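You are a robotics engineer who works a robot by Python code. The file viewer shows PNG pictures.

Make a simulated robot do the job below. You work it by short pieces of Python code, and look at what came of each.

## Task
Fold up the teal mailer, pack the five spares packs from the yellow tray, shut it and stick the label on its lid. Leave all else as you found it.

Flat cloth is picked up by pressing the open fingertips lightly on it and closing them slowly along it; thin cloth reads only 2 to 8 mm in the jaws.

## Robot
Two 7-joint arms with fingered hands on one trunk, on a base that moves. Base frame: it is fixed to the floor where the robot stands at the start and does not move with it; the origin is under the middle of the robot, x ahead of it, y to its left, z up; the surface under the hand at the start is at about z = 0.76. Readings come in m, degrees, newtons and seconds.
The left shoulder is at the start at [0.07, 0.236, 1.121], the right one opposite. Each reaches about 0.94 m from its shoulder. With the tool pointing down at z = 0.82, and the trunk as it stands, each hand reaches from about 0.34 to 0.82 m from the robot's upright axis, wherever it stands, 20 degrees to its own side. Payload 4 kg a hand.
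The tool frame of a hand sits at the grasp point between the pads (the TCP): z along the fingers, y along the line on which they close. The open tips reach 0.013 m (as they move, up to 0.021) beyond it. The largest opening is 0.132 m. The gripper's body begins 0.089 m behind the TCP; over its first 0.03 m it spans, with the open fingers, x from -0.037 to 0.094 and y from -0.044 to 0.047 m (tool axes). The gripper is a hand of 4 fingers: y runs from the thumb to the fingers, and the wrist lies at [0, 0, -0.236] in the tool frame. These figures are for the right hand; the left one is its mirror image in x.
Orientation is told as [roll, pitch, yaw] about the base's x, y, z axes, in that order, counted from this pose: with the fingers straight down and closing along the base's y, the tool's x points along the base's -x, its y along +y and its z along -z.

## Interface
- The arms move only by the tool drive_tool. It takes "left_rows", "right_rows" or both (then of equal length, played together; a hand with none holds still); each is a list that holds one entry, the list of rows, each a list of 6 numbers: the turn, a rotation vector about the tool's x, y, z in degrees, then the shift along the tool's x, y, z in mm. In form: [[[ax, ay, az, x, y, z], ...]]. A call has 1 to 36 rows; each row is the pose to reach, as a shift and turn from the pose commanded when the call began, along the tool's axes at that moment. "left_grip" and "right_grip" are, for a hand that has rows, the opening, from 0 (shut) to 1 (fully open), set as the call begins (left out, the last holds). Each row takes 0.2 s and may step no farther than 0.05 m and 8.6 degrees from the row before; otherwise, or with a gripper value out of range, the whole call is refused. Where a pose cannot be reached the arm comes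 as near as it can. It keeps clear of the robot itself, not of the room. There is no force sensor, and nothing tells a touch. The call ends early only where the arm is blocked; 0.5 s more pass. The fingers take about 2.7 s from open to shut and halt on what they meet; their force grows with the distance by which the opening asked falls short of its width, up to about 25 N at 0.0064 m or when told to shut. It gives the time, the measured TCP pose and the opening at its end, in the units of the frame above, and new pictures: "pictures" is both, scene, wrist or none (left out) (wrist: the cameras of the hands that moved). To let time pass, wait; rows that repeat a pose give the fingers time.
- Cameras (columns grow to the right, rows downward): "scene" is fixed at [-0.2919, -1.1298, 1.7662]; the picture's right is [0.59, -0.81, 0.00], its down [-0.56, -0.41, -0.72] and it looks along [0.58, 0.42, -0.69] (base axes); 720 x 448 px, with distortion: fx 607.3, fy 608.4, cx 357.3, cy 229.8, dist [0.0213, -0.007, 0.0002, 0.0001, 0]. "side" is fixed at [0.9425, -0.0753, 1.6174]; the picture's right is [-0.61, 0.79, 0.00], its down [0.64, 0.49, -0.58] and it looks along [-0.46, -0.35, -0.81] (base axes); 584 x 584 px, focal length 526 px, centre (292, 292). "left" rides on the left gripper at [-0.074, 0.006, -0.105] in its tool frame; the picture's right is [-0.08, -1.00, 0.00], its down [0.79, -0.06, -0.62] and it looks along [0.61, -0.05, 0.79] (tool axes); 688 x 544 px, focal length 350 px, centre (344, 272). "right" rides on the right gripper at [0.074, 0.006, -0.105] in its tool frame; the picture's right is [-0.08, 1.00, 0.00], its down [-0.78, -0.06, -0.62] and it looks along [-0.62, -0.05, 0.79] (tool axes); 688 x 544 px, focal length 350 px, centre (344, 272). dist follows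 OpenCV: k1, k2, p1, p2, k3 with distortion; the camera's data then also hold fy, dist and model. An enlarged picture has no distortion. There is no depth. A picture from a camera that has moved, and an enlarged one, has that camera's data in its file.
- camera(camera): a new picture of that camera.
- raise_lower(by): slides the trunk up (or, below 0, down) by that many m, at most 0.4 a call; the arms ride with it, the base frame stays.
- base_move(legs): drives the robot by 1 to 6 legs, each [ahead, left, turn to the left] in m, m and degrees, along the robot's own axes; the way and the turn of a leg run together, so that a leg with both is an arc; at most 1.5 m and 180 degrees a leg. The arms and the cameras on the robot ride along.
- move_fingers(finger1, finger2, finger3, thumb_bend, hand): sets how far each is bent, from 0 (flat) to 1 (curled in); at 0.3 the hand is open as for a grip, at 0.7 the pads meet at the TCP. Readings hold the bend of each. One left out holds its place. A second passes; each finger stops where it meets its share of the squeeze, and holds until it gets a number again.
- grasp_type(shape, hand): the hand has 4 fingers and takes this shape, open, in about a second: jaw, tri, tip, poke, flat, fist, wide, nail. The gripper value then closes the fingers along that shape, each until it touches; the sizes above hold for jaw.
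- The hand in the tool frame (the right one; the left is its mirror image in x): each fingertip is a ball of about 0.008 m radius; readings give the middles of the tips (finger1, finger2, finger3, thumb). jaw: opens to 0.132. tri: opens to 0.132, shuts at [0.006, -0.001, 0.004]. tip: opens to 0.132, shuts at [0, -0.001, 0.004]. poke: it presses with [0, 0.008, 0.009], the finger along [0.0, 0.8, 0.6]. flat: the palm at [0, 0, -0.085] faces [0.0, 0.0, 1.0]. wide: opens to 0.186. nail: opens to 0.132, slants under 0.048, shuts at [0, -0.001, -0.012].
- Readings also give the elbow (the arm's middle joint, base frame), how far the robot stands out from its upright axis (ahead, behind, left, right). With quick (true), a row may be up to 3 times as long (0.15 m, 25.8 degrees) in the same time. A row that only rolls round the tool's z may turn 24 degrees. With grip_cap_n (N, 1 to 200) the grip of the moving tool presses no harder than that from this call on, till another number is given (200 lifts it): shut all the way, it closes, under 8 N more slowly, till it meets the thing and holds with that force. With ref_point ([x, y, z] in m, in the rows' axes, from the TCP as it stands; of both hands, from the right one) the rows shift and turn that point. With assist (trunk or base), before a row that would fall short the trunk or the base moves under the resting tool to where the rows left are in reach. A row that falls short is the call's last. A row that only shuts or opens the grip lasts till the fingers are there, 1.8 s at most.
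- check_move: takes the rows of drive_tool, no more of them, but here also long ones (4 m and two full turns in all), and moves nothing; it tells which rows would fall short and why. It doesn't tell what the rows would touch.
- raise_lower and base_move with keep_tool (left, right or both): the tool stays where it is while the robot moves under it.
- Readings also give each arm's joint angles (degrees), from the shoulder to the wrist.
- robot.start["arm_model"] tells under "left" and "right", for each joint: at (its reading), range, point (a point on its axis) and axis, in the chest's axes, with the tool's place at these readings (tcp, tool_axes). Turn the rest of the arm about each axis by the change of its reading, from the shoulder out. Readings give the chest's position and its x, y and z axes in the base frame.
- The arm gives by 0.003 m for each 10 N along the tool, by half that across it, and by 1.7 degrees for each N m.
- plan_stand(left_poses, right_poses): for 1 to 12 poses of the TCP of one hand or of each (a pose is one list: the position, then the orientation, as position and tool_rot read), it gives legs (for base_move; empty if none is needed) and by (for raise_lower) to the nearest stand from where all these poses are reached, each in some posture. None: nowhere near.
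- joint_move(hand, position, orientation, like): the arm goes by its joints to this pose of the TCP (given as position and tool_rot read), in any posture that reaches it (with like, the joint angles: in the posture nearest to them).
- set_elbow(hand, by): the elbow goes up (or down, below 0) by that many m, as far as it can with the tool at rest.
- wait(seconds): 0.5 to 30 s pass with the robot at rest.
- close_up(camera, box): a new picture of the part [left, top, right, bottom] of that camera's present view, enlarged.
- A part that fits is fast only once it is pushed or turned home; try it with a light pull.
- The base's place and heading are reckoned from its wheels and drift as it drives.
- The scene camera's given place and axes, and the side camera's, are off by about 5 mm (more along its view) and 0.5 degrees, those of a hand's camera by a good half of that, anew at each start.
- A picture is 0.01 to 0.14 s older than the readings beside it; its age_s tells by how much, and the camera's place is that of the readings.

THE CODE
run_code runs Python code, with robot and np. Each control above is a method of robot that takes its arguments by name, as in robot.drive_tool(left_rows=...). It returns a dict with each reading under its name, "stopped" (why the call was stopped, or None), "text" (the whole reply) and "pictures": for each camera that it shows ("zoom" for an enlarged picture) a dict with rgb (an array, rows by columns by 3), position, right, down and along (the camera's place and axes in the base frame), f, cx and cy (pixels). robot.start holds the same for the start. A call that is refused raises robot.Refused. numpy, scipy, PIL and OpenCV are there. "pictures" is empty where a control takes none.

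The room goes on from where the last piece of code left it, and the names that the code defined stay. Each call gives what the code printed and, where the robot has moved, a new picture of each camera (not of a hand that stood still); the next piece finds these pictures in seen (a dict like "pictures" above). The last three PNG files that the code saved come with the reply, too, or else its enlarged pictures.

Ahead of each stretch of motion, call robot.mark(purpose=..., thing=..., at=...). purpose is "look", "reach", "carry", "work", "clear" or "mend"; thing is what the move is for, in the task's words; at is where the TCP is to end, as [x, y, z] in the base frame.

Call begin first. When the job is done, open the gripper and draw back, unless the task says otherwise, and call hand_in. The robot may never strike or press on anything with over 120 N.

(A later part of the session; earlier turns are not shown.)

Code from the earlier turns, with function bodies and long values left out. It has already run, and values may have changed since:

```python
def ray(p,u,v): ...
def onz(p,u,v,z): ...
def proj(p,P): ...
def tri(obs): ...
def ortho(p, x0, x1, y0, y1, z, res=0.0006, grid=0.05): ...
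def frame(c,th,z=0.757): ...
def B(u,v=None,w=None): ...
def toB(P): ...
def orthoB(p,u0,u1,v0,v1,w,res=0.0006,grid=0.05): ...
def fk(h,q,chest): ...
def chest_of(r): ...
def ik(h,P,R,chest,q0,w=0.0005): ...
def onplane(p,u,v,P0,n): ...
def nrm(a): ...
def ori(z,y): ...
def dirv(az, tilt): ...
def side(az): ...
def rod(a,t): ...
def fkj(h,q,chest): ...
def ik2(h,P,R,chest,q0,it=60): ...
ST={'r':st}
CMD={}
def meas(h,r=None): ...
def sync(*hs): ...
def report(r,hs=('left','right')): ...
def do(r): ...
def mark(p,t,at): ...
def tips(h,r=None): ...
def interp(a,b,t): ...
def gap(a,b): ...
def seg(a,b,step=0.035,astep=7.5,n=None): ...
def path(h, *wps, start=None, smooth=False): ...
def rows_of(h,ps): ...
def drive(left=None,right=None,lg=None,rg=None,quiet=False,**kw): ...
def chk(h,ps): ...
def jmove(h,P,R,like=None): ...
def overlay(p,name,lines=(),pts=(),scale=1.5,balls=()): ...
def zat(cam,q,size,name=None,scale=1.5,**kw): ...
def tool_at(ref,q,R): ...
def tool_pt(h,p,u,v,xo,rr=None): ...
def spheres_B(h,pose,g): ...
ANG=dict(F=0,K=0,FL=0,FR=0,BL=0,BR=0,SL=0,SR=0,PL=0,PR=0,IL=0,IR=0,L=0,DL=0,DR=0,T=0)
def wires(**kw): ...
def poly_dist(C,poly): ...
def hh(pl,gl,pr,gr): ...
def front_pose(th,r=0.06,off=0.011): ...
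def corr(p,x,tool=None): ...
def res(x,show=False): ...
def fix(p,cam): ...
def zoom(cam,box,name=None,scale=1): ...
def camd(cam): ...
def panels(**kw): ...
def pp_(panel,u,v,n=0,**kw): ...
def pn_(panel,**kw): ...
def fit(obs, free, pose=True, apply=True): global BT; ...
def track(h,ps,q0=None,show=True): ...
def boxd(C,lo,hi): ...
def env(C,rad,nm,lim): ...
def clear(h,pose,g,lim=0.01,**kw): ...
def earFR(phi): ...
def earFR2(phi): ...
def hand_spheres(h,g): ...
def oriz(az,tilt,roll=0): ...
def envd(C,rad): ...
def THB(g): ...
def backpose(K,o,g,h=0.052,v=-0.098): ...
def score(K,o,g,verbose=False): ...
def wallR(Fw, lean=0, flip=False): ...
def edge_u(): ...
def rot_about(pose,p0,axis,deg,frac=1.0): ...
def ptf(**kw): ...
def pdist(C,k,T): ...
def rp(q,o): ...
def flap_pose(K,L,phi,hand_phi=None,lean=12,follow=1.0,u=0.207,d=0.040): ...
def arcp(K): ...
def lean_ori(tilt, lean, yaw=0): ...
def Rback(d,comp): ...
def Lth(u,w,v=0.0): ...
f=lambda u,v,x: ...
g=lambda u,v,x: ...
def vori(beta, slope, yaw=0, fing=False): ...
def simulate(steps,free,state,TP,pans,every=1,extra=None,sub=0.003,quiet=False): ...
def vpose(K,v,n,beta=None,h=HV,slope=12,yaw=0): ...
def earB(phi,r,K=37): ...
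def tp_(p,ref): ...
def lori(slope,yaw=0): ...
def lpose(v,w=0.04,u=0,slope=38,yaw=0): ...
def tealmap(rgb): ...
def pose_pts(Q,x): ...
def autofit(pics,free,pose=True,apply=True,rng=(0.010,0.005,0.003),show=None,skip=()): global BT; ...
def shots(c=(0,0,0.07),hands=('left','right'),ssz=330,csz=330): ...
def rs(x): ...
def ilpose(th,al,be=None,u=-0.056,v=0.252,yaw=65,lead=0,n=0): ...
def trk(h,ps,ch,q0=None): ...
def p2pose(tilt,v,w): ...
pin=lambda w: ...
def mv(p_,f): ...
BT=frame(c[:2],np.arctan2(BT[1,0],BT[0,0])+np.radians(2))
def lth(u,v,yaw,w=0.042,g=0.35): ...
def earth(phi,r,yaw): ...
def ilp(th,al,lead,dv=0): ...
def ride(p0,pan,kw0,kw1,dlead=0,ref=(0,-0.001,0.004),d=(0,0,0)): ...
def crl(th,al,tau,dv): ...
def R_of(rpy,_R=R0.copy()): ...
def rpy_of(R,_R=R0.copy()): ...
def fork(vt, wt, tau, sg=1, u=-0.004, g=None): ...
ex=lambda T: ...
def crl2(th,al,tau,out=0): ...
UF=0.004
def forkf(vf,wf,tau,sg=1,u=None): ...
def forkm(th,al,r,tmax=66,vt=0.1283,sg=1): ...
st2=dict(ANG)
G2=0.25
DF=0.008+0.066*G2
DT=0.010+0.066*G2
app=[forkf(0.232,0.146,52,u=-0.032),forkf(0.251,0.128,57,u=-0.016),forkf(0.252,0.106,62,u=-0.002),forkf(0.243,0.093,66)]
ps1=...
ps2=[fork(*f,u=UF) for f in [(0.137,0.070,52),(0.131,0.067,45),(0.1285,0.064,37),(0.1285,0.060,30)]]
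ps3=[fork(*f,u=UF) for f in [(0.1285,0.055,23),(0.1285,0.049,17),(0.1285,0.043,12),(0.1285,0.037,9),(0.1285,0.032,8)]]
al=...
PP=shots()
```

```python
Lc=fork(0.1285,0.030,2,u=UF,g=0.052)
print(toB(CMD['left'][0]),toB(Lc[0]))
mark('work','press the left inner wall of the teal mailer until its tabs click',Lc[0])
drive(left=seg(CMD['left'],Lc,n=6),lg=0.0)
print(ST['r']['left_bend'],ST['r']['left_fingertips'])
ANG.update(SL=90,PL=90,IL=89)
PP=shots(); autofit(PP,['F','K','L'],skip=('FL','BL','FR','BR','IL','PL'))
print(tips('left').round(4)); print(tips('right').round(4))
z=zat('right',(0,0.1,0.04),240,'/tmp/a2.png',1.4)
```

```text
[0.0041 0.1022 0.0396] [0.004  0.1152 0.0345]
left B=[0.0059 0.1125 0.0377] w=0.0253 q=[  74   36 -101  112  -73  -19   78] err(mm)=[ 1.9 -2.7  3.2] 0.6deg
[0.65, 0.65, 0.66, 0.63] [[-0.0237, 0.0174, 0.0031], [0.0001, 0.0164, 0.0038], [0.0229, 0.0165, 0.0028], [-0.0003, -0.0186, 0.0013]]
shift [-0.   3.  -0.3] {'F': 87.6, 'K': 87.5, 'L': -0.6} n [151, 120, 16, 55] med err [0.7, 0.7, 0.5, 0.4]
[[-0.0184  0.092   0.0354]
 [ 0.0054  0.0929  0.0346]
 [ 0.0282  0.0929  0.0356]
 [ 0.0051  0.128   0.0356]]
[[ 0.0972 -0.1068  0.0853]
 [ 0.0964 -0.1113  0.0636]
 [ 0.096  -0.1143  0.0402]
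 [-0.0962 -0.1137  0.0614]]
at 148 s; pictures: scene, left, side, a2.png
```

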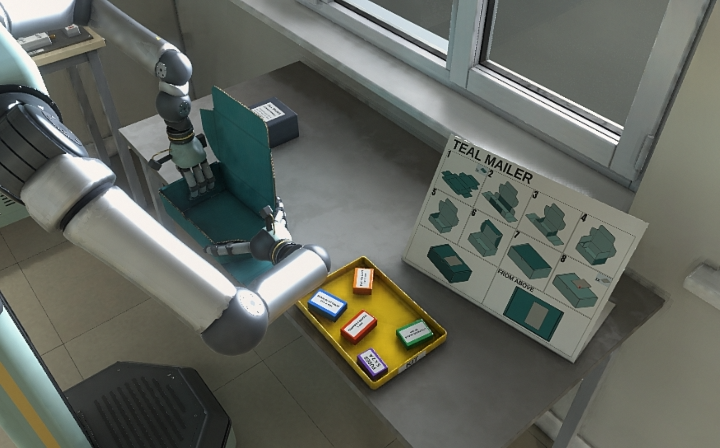

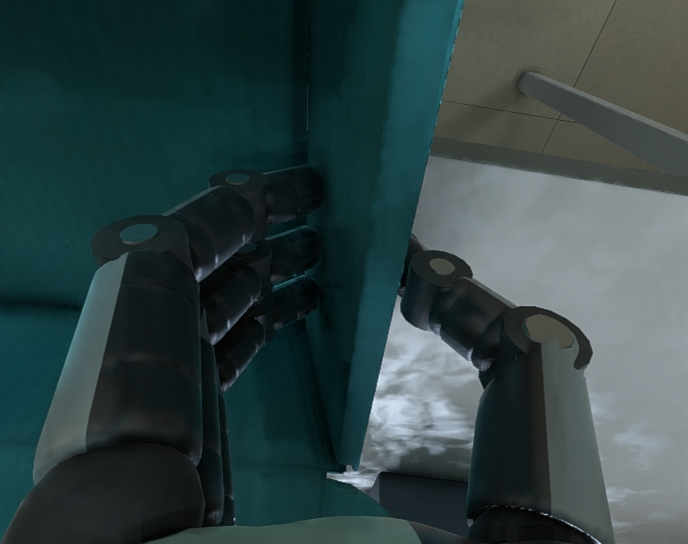

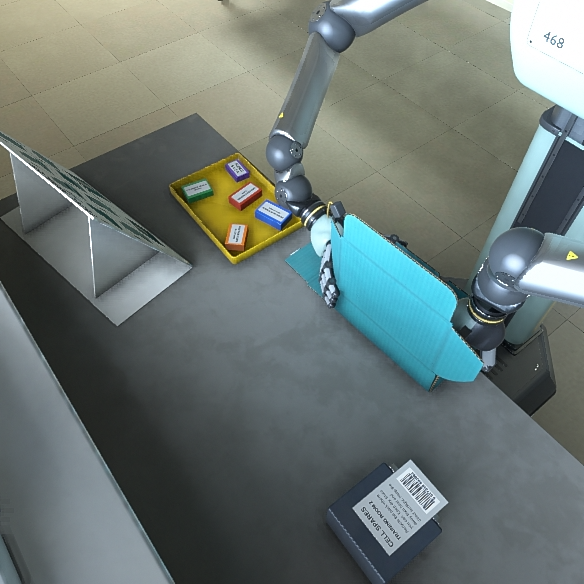

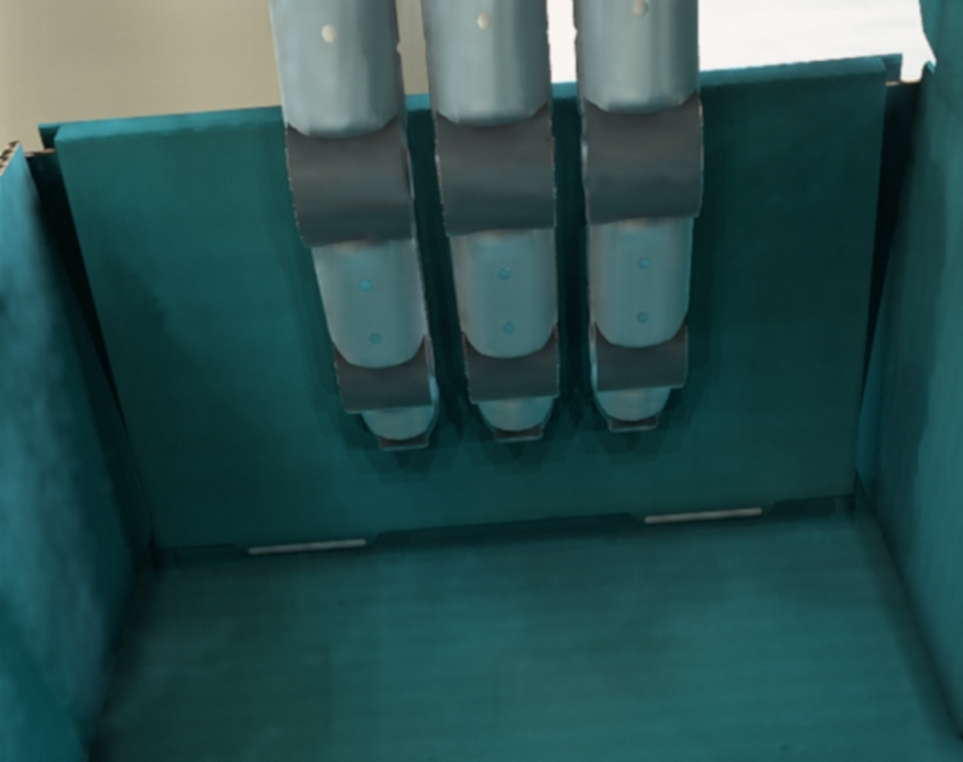

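```python
Lc=fork(0.1275,0.0335,6,u=UF+0.001,g=0.085)
print(toB(CMD['left'][0]),toB(Lc[0]))
mark('work','press the left inner wall of the teal mailer until its tabs click',Lc[0])
drive(left=seg(CMD['left'],Lc,n=4),lg=0.0)
print(ST['r']['left_bend'],ST['r']['left_fingertips'])
PP=shots(); autofit(PP,['F','K','L'],skip=('FL','BL','FR','BR','IL','PL'))
print(tips('left').round(4)); print(tips('right').round(4))
z=zat('right',(0,0.1,0.04),240,'/tmp/a2.png',1.4)
```

```text
[0.0035 0.1122 0.0345] [0.005  0.1124 0.0391]
left B=[0.0046 0.1121 0.0376] w=0.0244 q=[  73   40 -100  114  -69  -19   74] err(mm)=[-0.4 -0.3 -1.5] 0.2deg
[0.65, 0.65, 0.66, 0.63] [[-0.0232, 0.0173, 0.0037], [-0.0001, 0.0159, 0.0037], [0.0238, 0.0161, 0.0033], [0.0007, -0.0174, 0.0014]]
shift [0.1 1.6 0.2] {'F': 86.6, 'K': 87.0, 'L': -0.5} n [152, 139, 19, 55] med err [0.8, 0.9, 1.8, 0.8]
[[-0.0183  0.0929  0.0358]
 [ 0.0048  0.0942  0.0356]
 [ 0.0287  0.094   0.036 ]
 [ 0.0056  0.1276  0.0344]]
[[ 0.0958 -0.1082  0.0854]
 [ 0.0963 -0.1133  0.0636]
 [ 0.0959 -0.1164  0.0402]
 [-0.0944 -0.1147  0.0615]]
at 151 s; pictures: scene, left, side, a2.png
```

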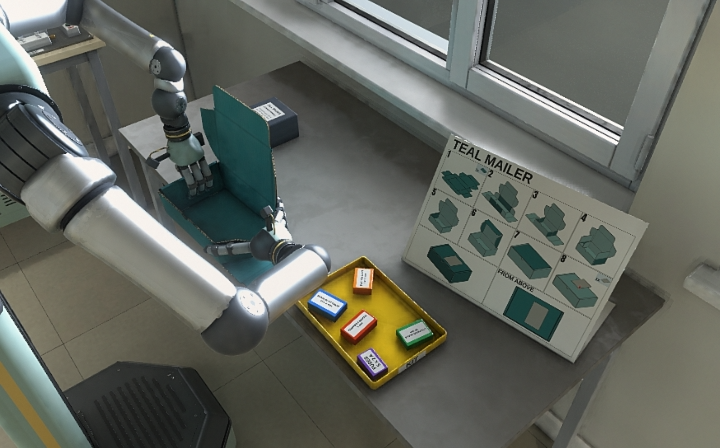

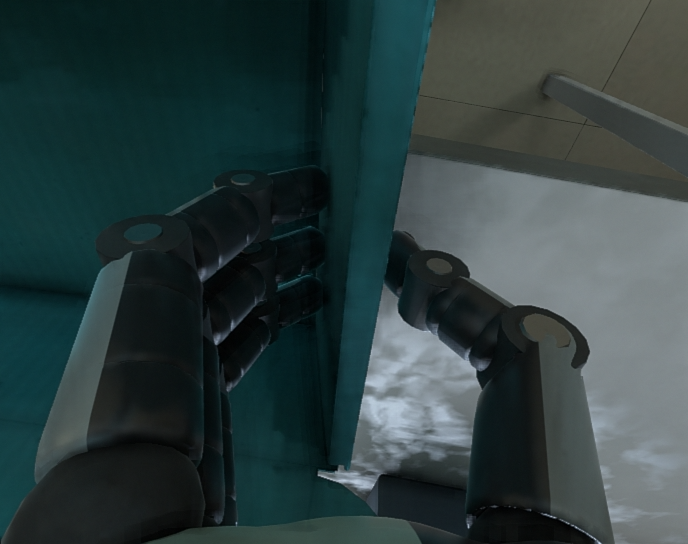

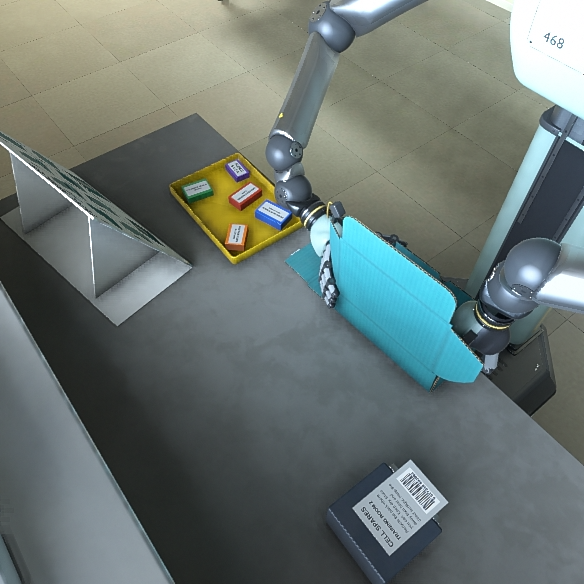

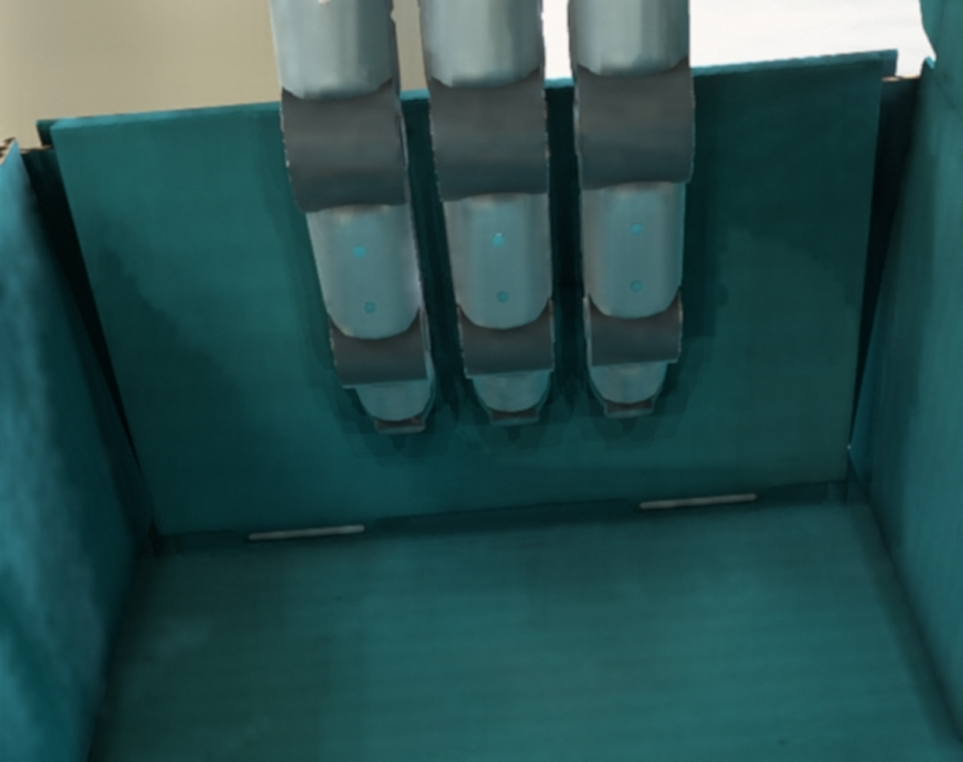

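```python
z=zat('scene',(-0.06,0.115,0.06),120,'/tmp/a1.png',1.4)
z=zat('right',(0.04,0.1,0.012),115,'/tmp/a2.png',1.4)
z=zat('left',(0.076,0.117,0.078),140,'/tmp/a3.png',1.2)
```

```text
at 151 s; pictures: a1.png, a2.png, a3.png
```

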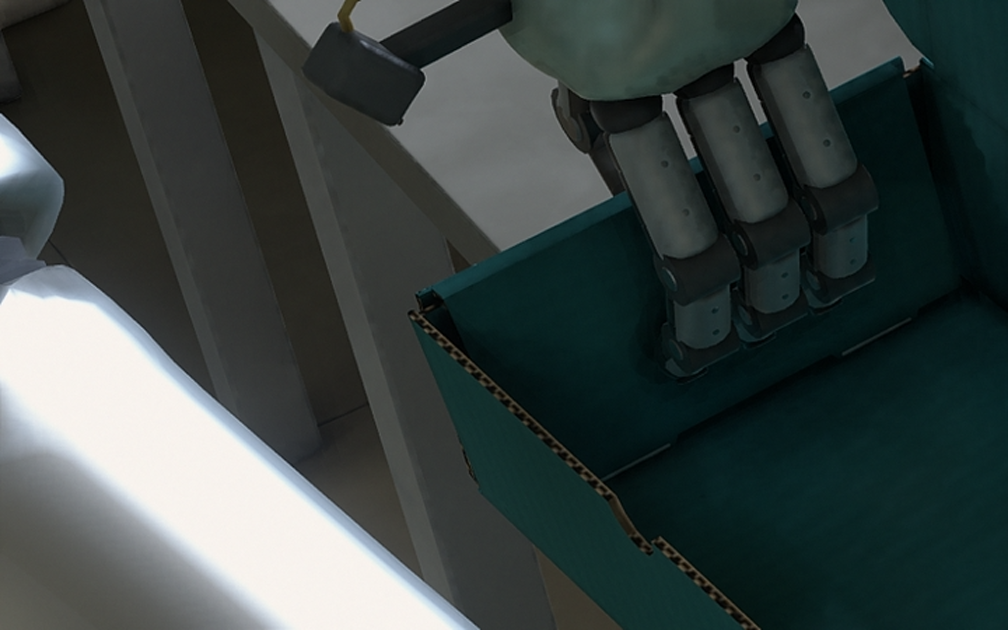

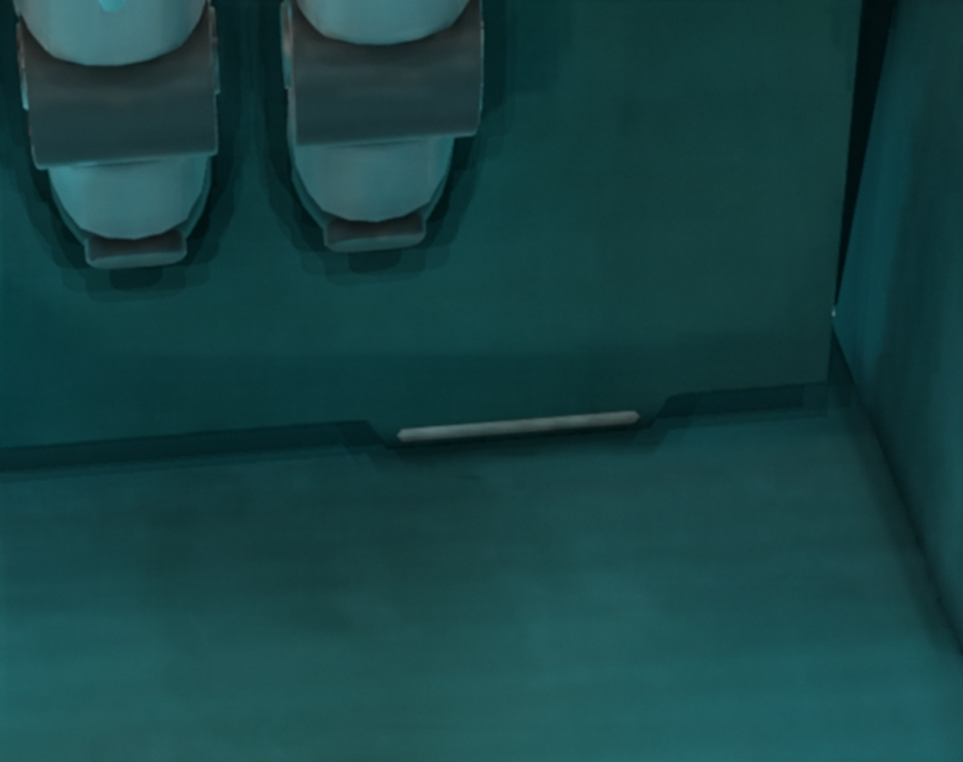

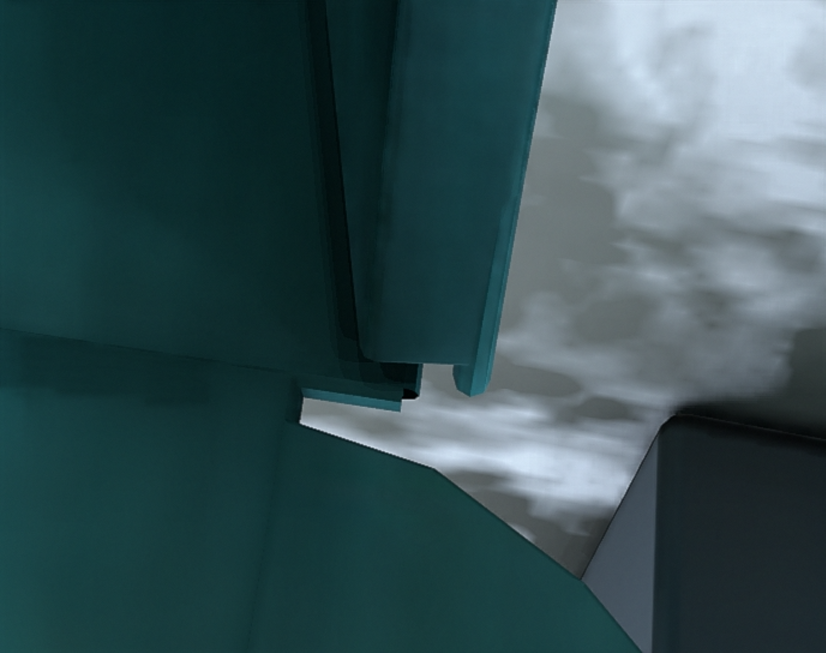

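```python
zs=zat('scene',(-0.06,0.115,0.06),120); zr=zat('right',(0.04,0.1,0.012),115)
def tri2(obs):
    A=np.zeros((3,3));b=np.zeros(3)
    for p_,px in obs:
        o,d=ray(p_,*px); d=d/np.linalg.norm(d); M_=np.eye(3)-np.outer(d,d); A+=M_; b+=M_@o
    P=np.linalg.solve(A,b); return toB(P).round(4),[np.round(proj(p_,P)-px,1) for p_,px in obs]
print(tri2([(zs,np.array((877,338))/1.4),(zr,np.array((519,427))/1.4)]))
for w in (0.007,0.008,0.009,0.010): print(w,toB(onz(zr,519/1.4,427/1.4,0.757+w)).round(4),toB(onz(zs,877/1.4,338/1.4,0.757+w)).round(4))
print(toB(zr['position']))
```

```text
(array([0.0417, 0.0946, 0.009 ]), [array([ 1. , -3.5]), array([-6.7,  8.3])])
0.007 [0.0434 0.1007 0.007 ] [0.0412 0.0954 0.007 ]
0.008 [0.0432 0.0988 0.008 ] [0.0407 0.0942 0.008 ]
0.009 [0.0429 0.0969 0.009 ] [0.0401 0.0931 0.009 ]
0.01 [0.0427 0.095  0.01  ] [0.0396 0.092  0.01  ]
[ 0.0086 -0.1917  0.1587]
at 151 s; pictures: 344_zoom.png, 346_zoom.png
```

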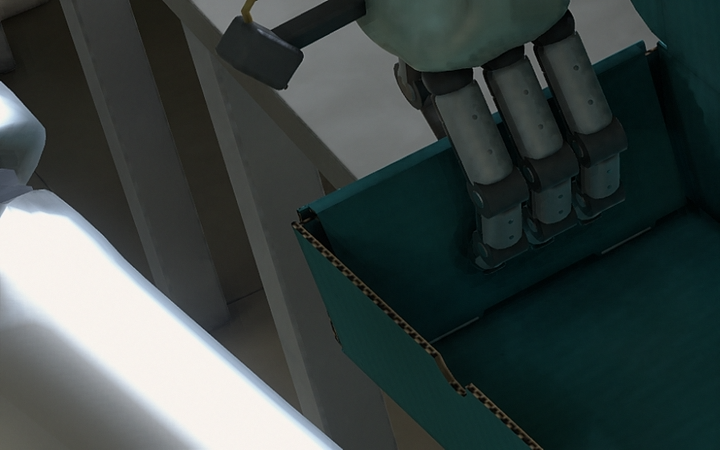

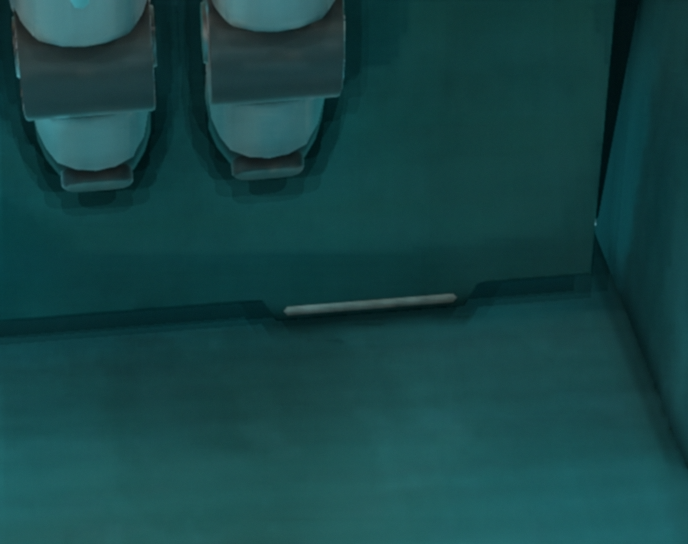

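```python
r=do(robot.move_fingers(hand='left',finger1=0.72,finger2=0.72,finger3=0.72,thumb_bend=0.72))
print(r['time_s'],r['left_bend'],r['left_fingertips']); print(tips('left').round(4)); report(r)
z=zat('right',(0,0.1,0.04),240,'/tmp/a2.png',1.4)
```

```text
151.7 [0.65, 0.65, 0.65, 0.69] [[-0.0225, 0.015, 0.0068], [0.0004, 0.0144, 0.0068], [0.0226, 0.0152, 0.0071], [-0.0002, -0.0171, 0.0074]]
[[-0.0189  0.0964  0.0379]
 [ 0.004   0.0968  0.0379]
 [ 0.0262  0.0959  0.0377]
 [ 0.0036  0.1281  0.0341]]
left B=[0.0037 0.1118 0.0432] w=0.0245 q=[  74   40 -100  114  -70  -18   74] err(mm)=[-1.5  1.1  4.1] 0.3deg
right B=[ 0.0052 -0.1037  0.0604] w=0.1744 q=[ 28  48 -61  86 -40  42 107] err(mm)=[-0.2 -1.3  1.2] 0.3deg
at 152 s; pictures: scene, left, side, a2.png
```

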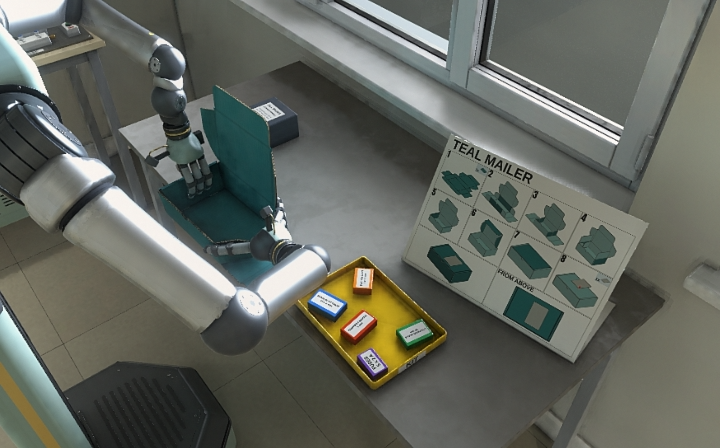

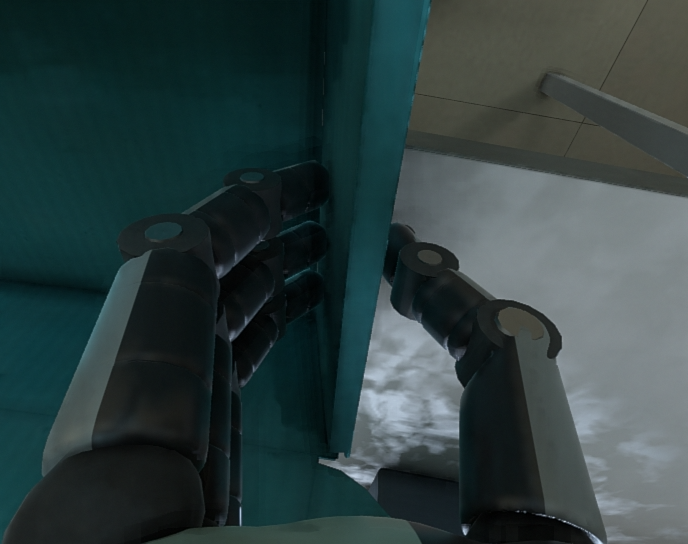

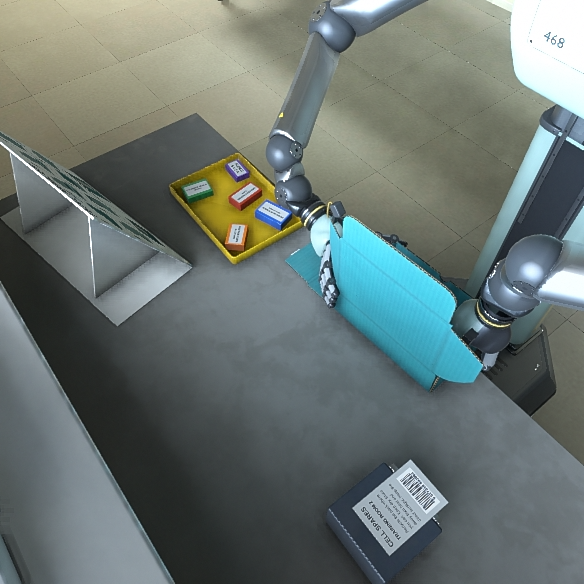

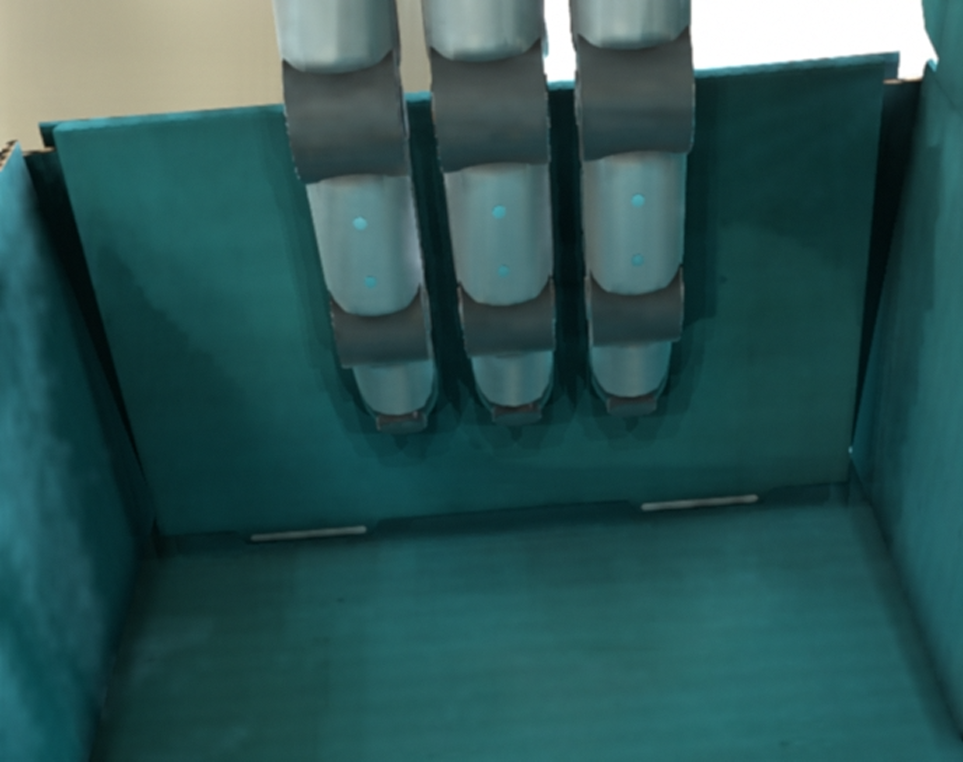

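```python
Lq=CMD['left']; cpt=B(0.004,0.113,0.036); ax_=BT[:3,0]
def rock(deg,dw=0,dv=0,base=None,c=None):
    q=rot_about(base or Lq,cpt if c is None else c,ax_,-deg); return (q[0]+[0,0,dw]+BT[:3,1]*dv,q[1])
Lr=[rock(d,w_,v_) for d,w_,v_ in ((2,0.003,0),(4.5,0.0045,-0.0005),(7,0.005,-0.001),(9,0.005,-0.001),(11,0.005,-0.001))]
print((Lr[-1][1][:,2]@BT[:3,:3]).round(2))
mark('work','press the left inner wall of the teal mailer until its tabs click',Lr[-1][0])
drive(left=Lr)
print(ST['r']['left_bend'],ST['r']['left_fingertips'])
PP=shots(); autofit(PP,['F','K','L'],skip=('FL','BL','FR','BR','IL','PL'))
print(tips('left').round(4)); print(tips('right').round(4))
z=zat('right',(0,0.1,0.04),240,'/tmp/a2.png',1.4)
```

```text
[-0.   -0.29 -0.96]
left B=[0.0056 0.1096 0.0453] w=0.0239 q=[ 70  49 -98 116 -59 -15  63] err(mm)=[ 0.3 -0.7  0.8] 0.6deg
[0.65, 0.65, 0.65, 0.7] [[-0.0231, 0.0143, 0.0066], [-0.0002, 0.0143, 0.0073], [0.0231, 0.0142, 0.0074], [-0.0003, -0.0172, 0.0072]]
shift [ 0.1 -2.5 -0.3] {'F': 86.7, 'K': 86.8, 'L': -0.9} n [148, 137, 41, 53] med err [0.6, 0.6, 0.3, 0.7]
[[-0.0181  0.0966  0.043 ]
 [ 0.0048  0.0964  0.0423]
 [ 0.0281  0.0965  0.0422]
 [ 0.0047  0.1266  0.0335]]
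[[ 0.0986 -0.1072  0.0849]
 [ 0.0976 -0.1111  0.0624]
 [ 0.0964 -0.1139  0.0395]
 [-0.0954 -0.113   0.0611]]
at 153 s; pictures: scene, left, side, a2.png
```

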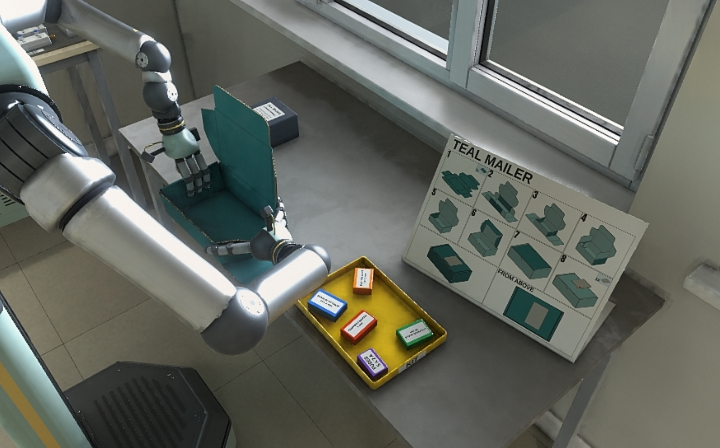

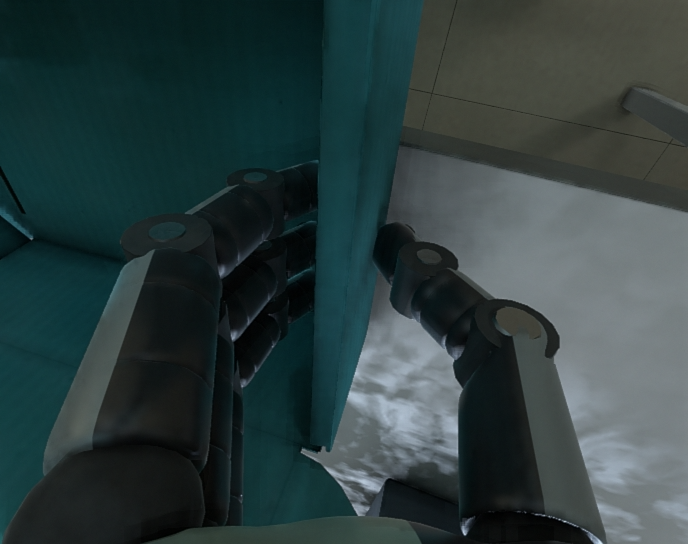

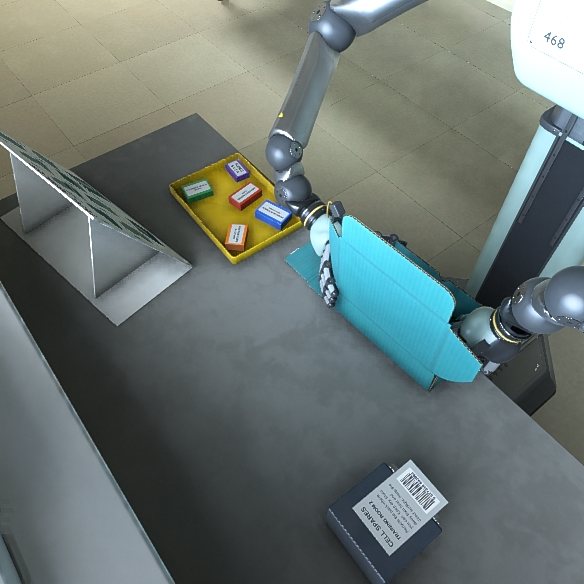

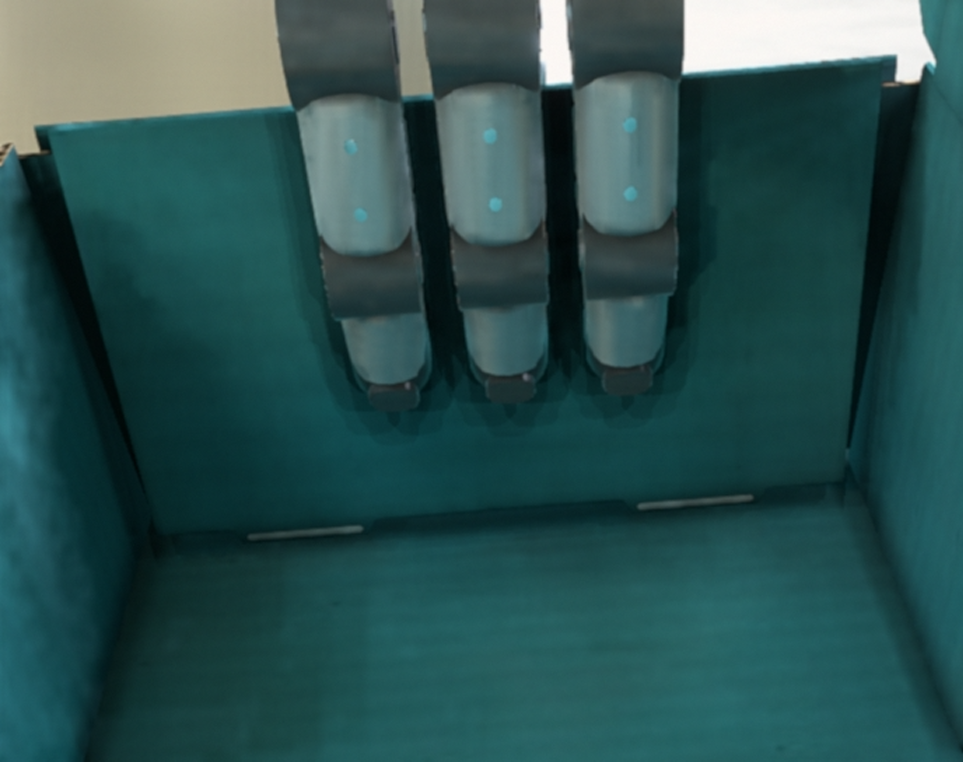

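```python
La=fork(0.1288,0.0335,14,u=UF,g=0.2); Lb=fork(0.1288,0.0255,-10,u=UF,g=0.2)
al=[interp(CMD['left'],La,0.5),La]+seg(La,Lb,n=4)
ANG.update(SL=89,PL=90,IL=72)
print([tp_(p_,(0,0.0212,0.005)).round(3).tolist() for p_ in al]); print(clear('left',Lb,0.2,0.006)); chk('left',al)
mark('mend','press the left inner wall of the teal mailer until its tabs click',Lb[0])
drive(left=al,lg=0.2); print(tips('left').round(4))
Lc=fork(0.1285,0.0245,-10,u=UF,g=0.14)
drive(left=seg(Lb,Lc,n=2),lg=0.0)
drive(left=[Lc],lg=0.0)
print(ST['r']['left_bend'],ST['r']['left_fingertips'])
PP=shots(); autofit(PP,['F','K','L'],skip=('FL','BL','FR','BR','IL','PL'))
print(tips('left').round(4)); print(tips('right').round(4))
z=zat('right',(0,0.1,0.04),240,'/tmp/a2.png',1.4)
```

```text
[[0.004, 0.088, 0.045], [0.004, 0.085, 0.043], [0.004, 0.085, 0.037], [0.004, 0.085, 0.03], [0.004, 0.085, 0.023], [0.004, 0.085, 0.017]]
floor:f1.3.00 3, FL:th.3.00 4, BL:th.3.00 -1, SL:th.3.00 -1, IL:f1.3.00 -2, table:f1.3.00 5
every row is in reach
left fingertips at the last pose, as now bent (base frame): [[0.378, -0.132, 0.773], [0.401, -0.136, 0.773], [0.423, -0.14, 0.772], [0.407, -0.106, 0.778]]
left B=[0.0039 0.1067 0.0255] w=0.0314 q=[  82   21 -114  105  -76  -15   89] err(mm)=[-0.1  1.4  0.1] 0.2deg
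[[-0.0193  0.0861  0.0184]
 [ 0.0039  0.0864  0.0172]
 [ 0.0269  0.0855  0.0179]
 [ 0.0033  0.131   0.0272]]
left B=[0.0038 0.111  0.0239] w=0.0224 q=[  84   21 -117  106  -74  -13   90] err(mm)=[-0.2  2.2 -1.2] 0.3deg
left B=[0.0038 0.1118 0.0249] w=0.0142 q=[  84   21 -117  106  -74  -13   90] err(mm)=[-0.2  2.9 -0.2] 0.1deg
[0.69, 0.69, 0.7, 0.66] [[-0.0237, 0.0097, 0.0038], [-0.0009, 0.0098, 0.0042], [0.0232, 0.0098, 0.0047], [-0.0007, -0.0118, 0.0014]]
shift [-0.3 -3.3 -0.1] {'F': 88.0, 'K': 87.2, 'L': -1.7} n [151, 137, 15, 53] med err [0.8, 0.7, 0.4, 0.5]
[[-0.0198  0.1061  0.0195]
 [ 0.003   0.1061  0.0191]
 [ 0.0271  0.1062  0.0186]
 [ 0.0032  0.1269  0.0255]]
[[ 0.098  -0.1045  0.0856]
 [ 0.0966 -0.1093  0.0623]
 [ 0.096  -0.1123  0.0395]
 [-0.0955 -0.1129  0.0616]]
at 157 s; pictures: scene, left, side, a2.png
```

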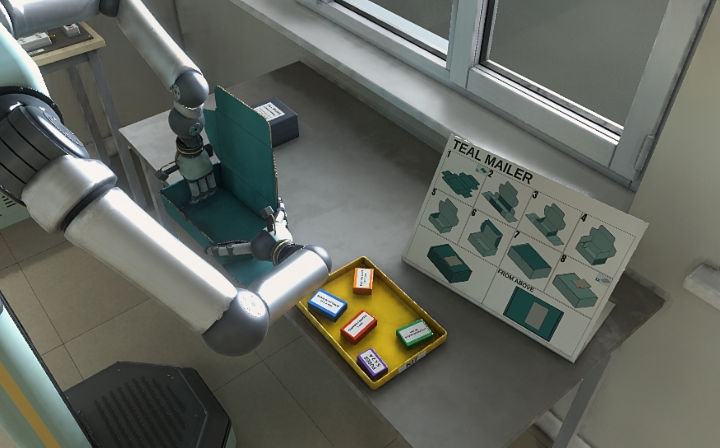

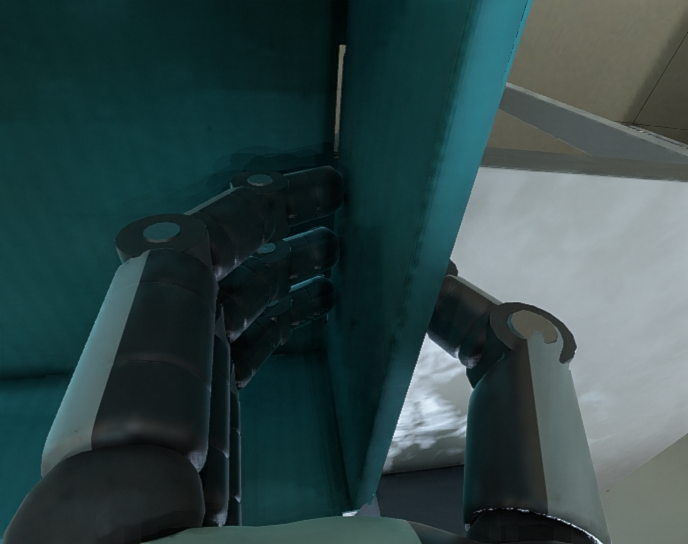

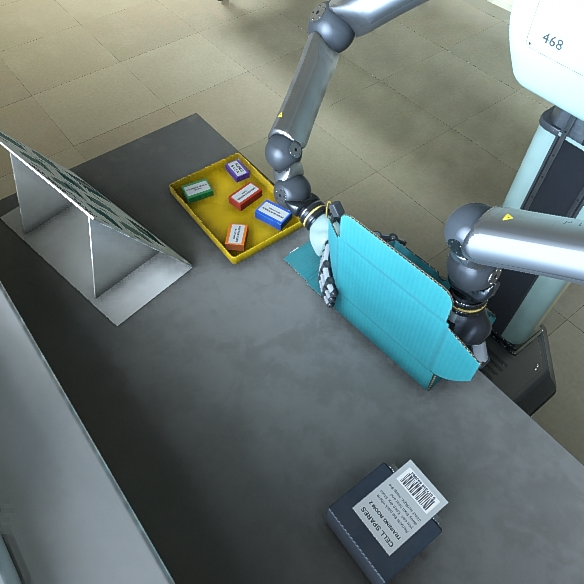

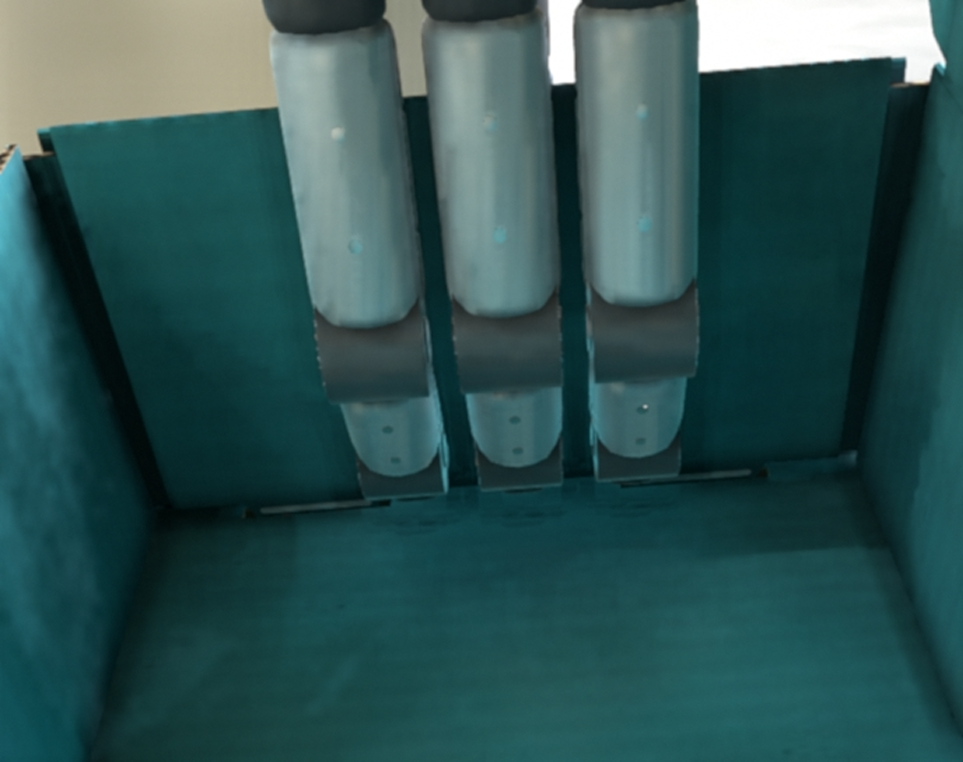

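```python
z=zat('right',(-0.048,0.114,0.01),115,'/tmp/a2.png',1.4)
z=zat('left',(-0.045,0.114,0.006),150,'/tmp/a3.png',1.2)
z=zat('scene',(-0.03,0.115,0.04),120,'/tmp/a1.png',1.4)
```

```text
at 157 s; pictures: a2.png, a3.png, a1.png
```

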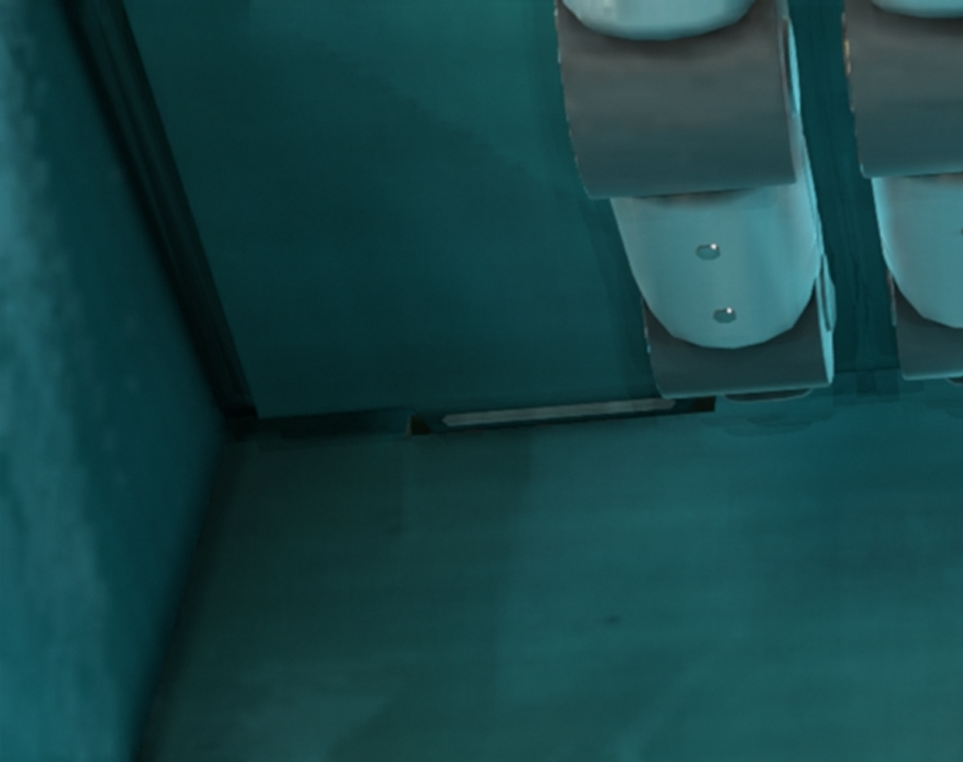

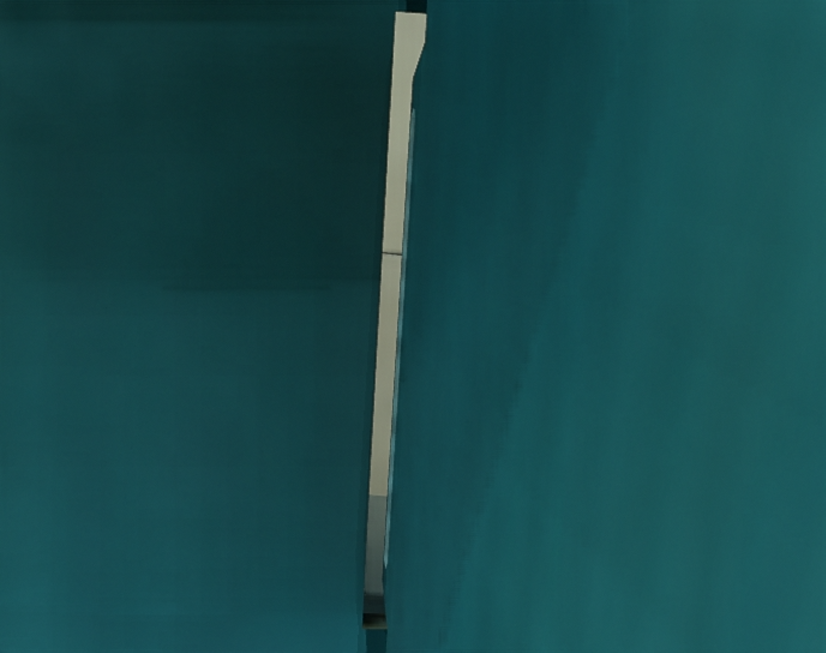

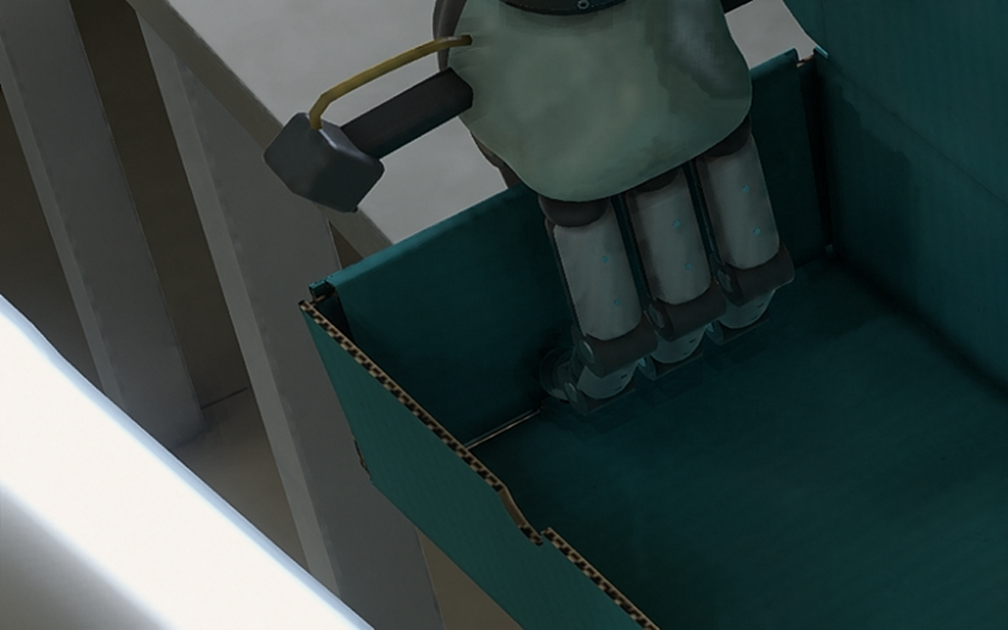

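```python
Lq=CMD['left']; Ld=[(Lq[0]+[0,0,-d]+BT[:3,1]*0.001,Lq[1]) for d in (0.004,0.008,0.011)]
mark('work','press the left inner wall of the teal mailer down into its slots',Ld[-1][0])
drive(left=Ld); print(tips('left').round(4),ST['r']['left_fingertips'])
z=zat('right',(-0.048,0.114,0.01),115,'/tmp/a2.png',1.2)
z=zat('right',(0.048,0.114,0.01),115,'/tmp/a1.png',1.2)
z=zat('left',(-0.045,0.114,0.006),150,'/tmp/a3.png',1.0)
```

```text
left B=[0.0042 0.1142 0.0231] w=0.0134 q=[  84   21 -117  106  -73  -14   90] err(mm)=[0.1 1.  9. ] 0.1deg
[[-0.0182  0.1057  0.019 ]
 [ 0.004   0.1062  0.0193]
 [ 0.0269  0.1061  0.0188]
 [ 0.0043  0.127   0.0241]] [[-0.0224, 0.009, 0.0025], [-0.0002, 0.0085, 0.0024], [0.0227, 0.0087, 0.0029], [0.0002, -0.0128, 0.0012]]
at 159 s; pictures: scene, side, a2.png, a1.png, a3.png
```

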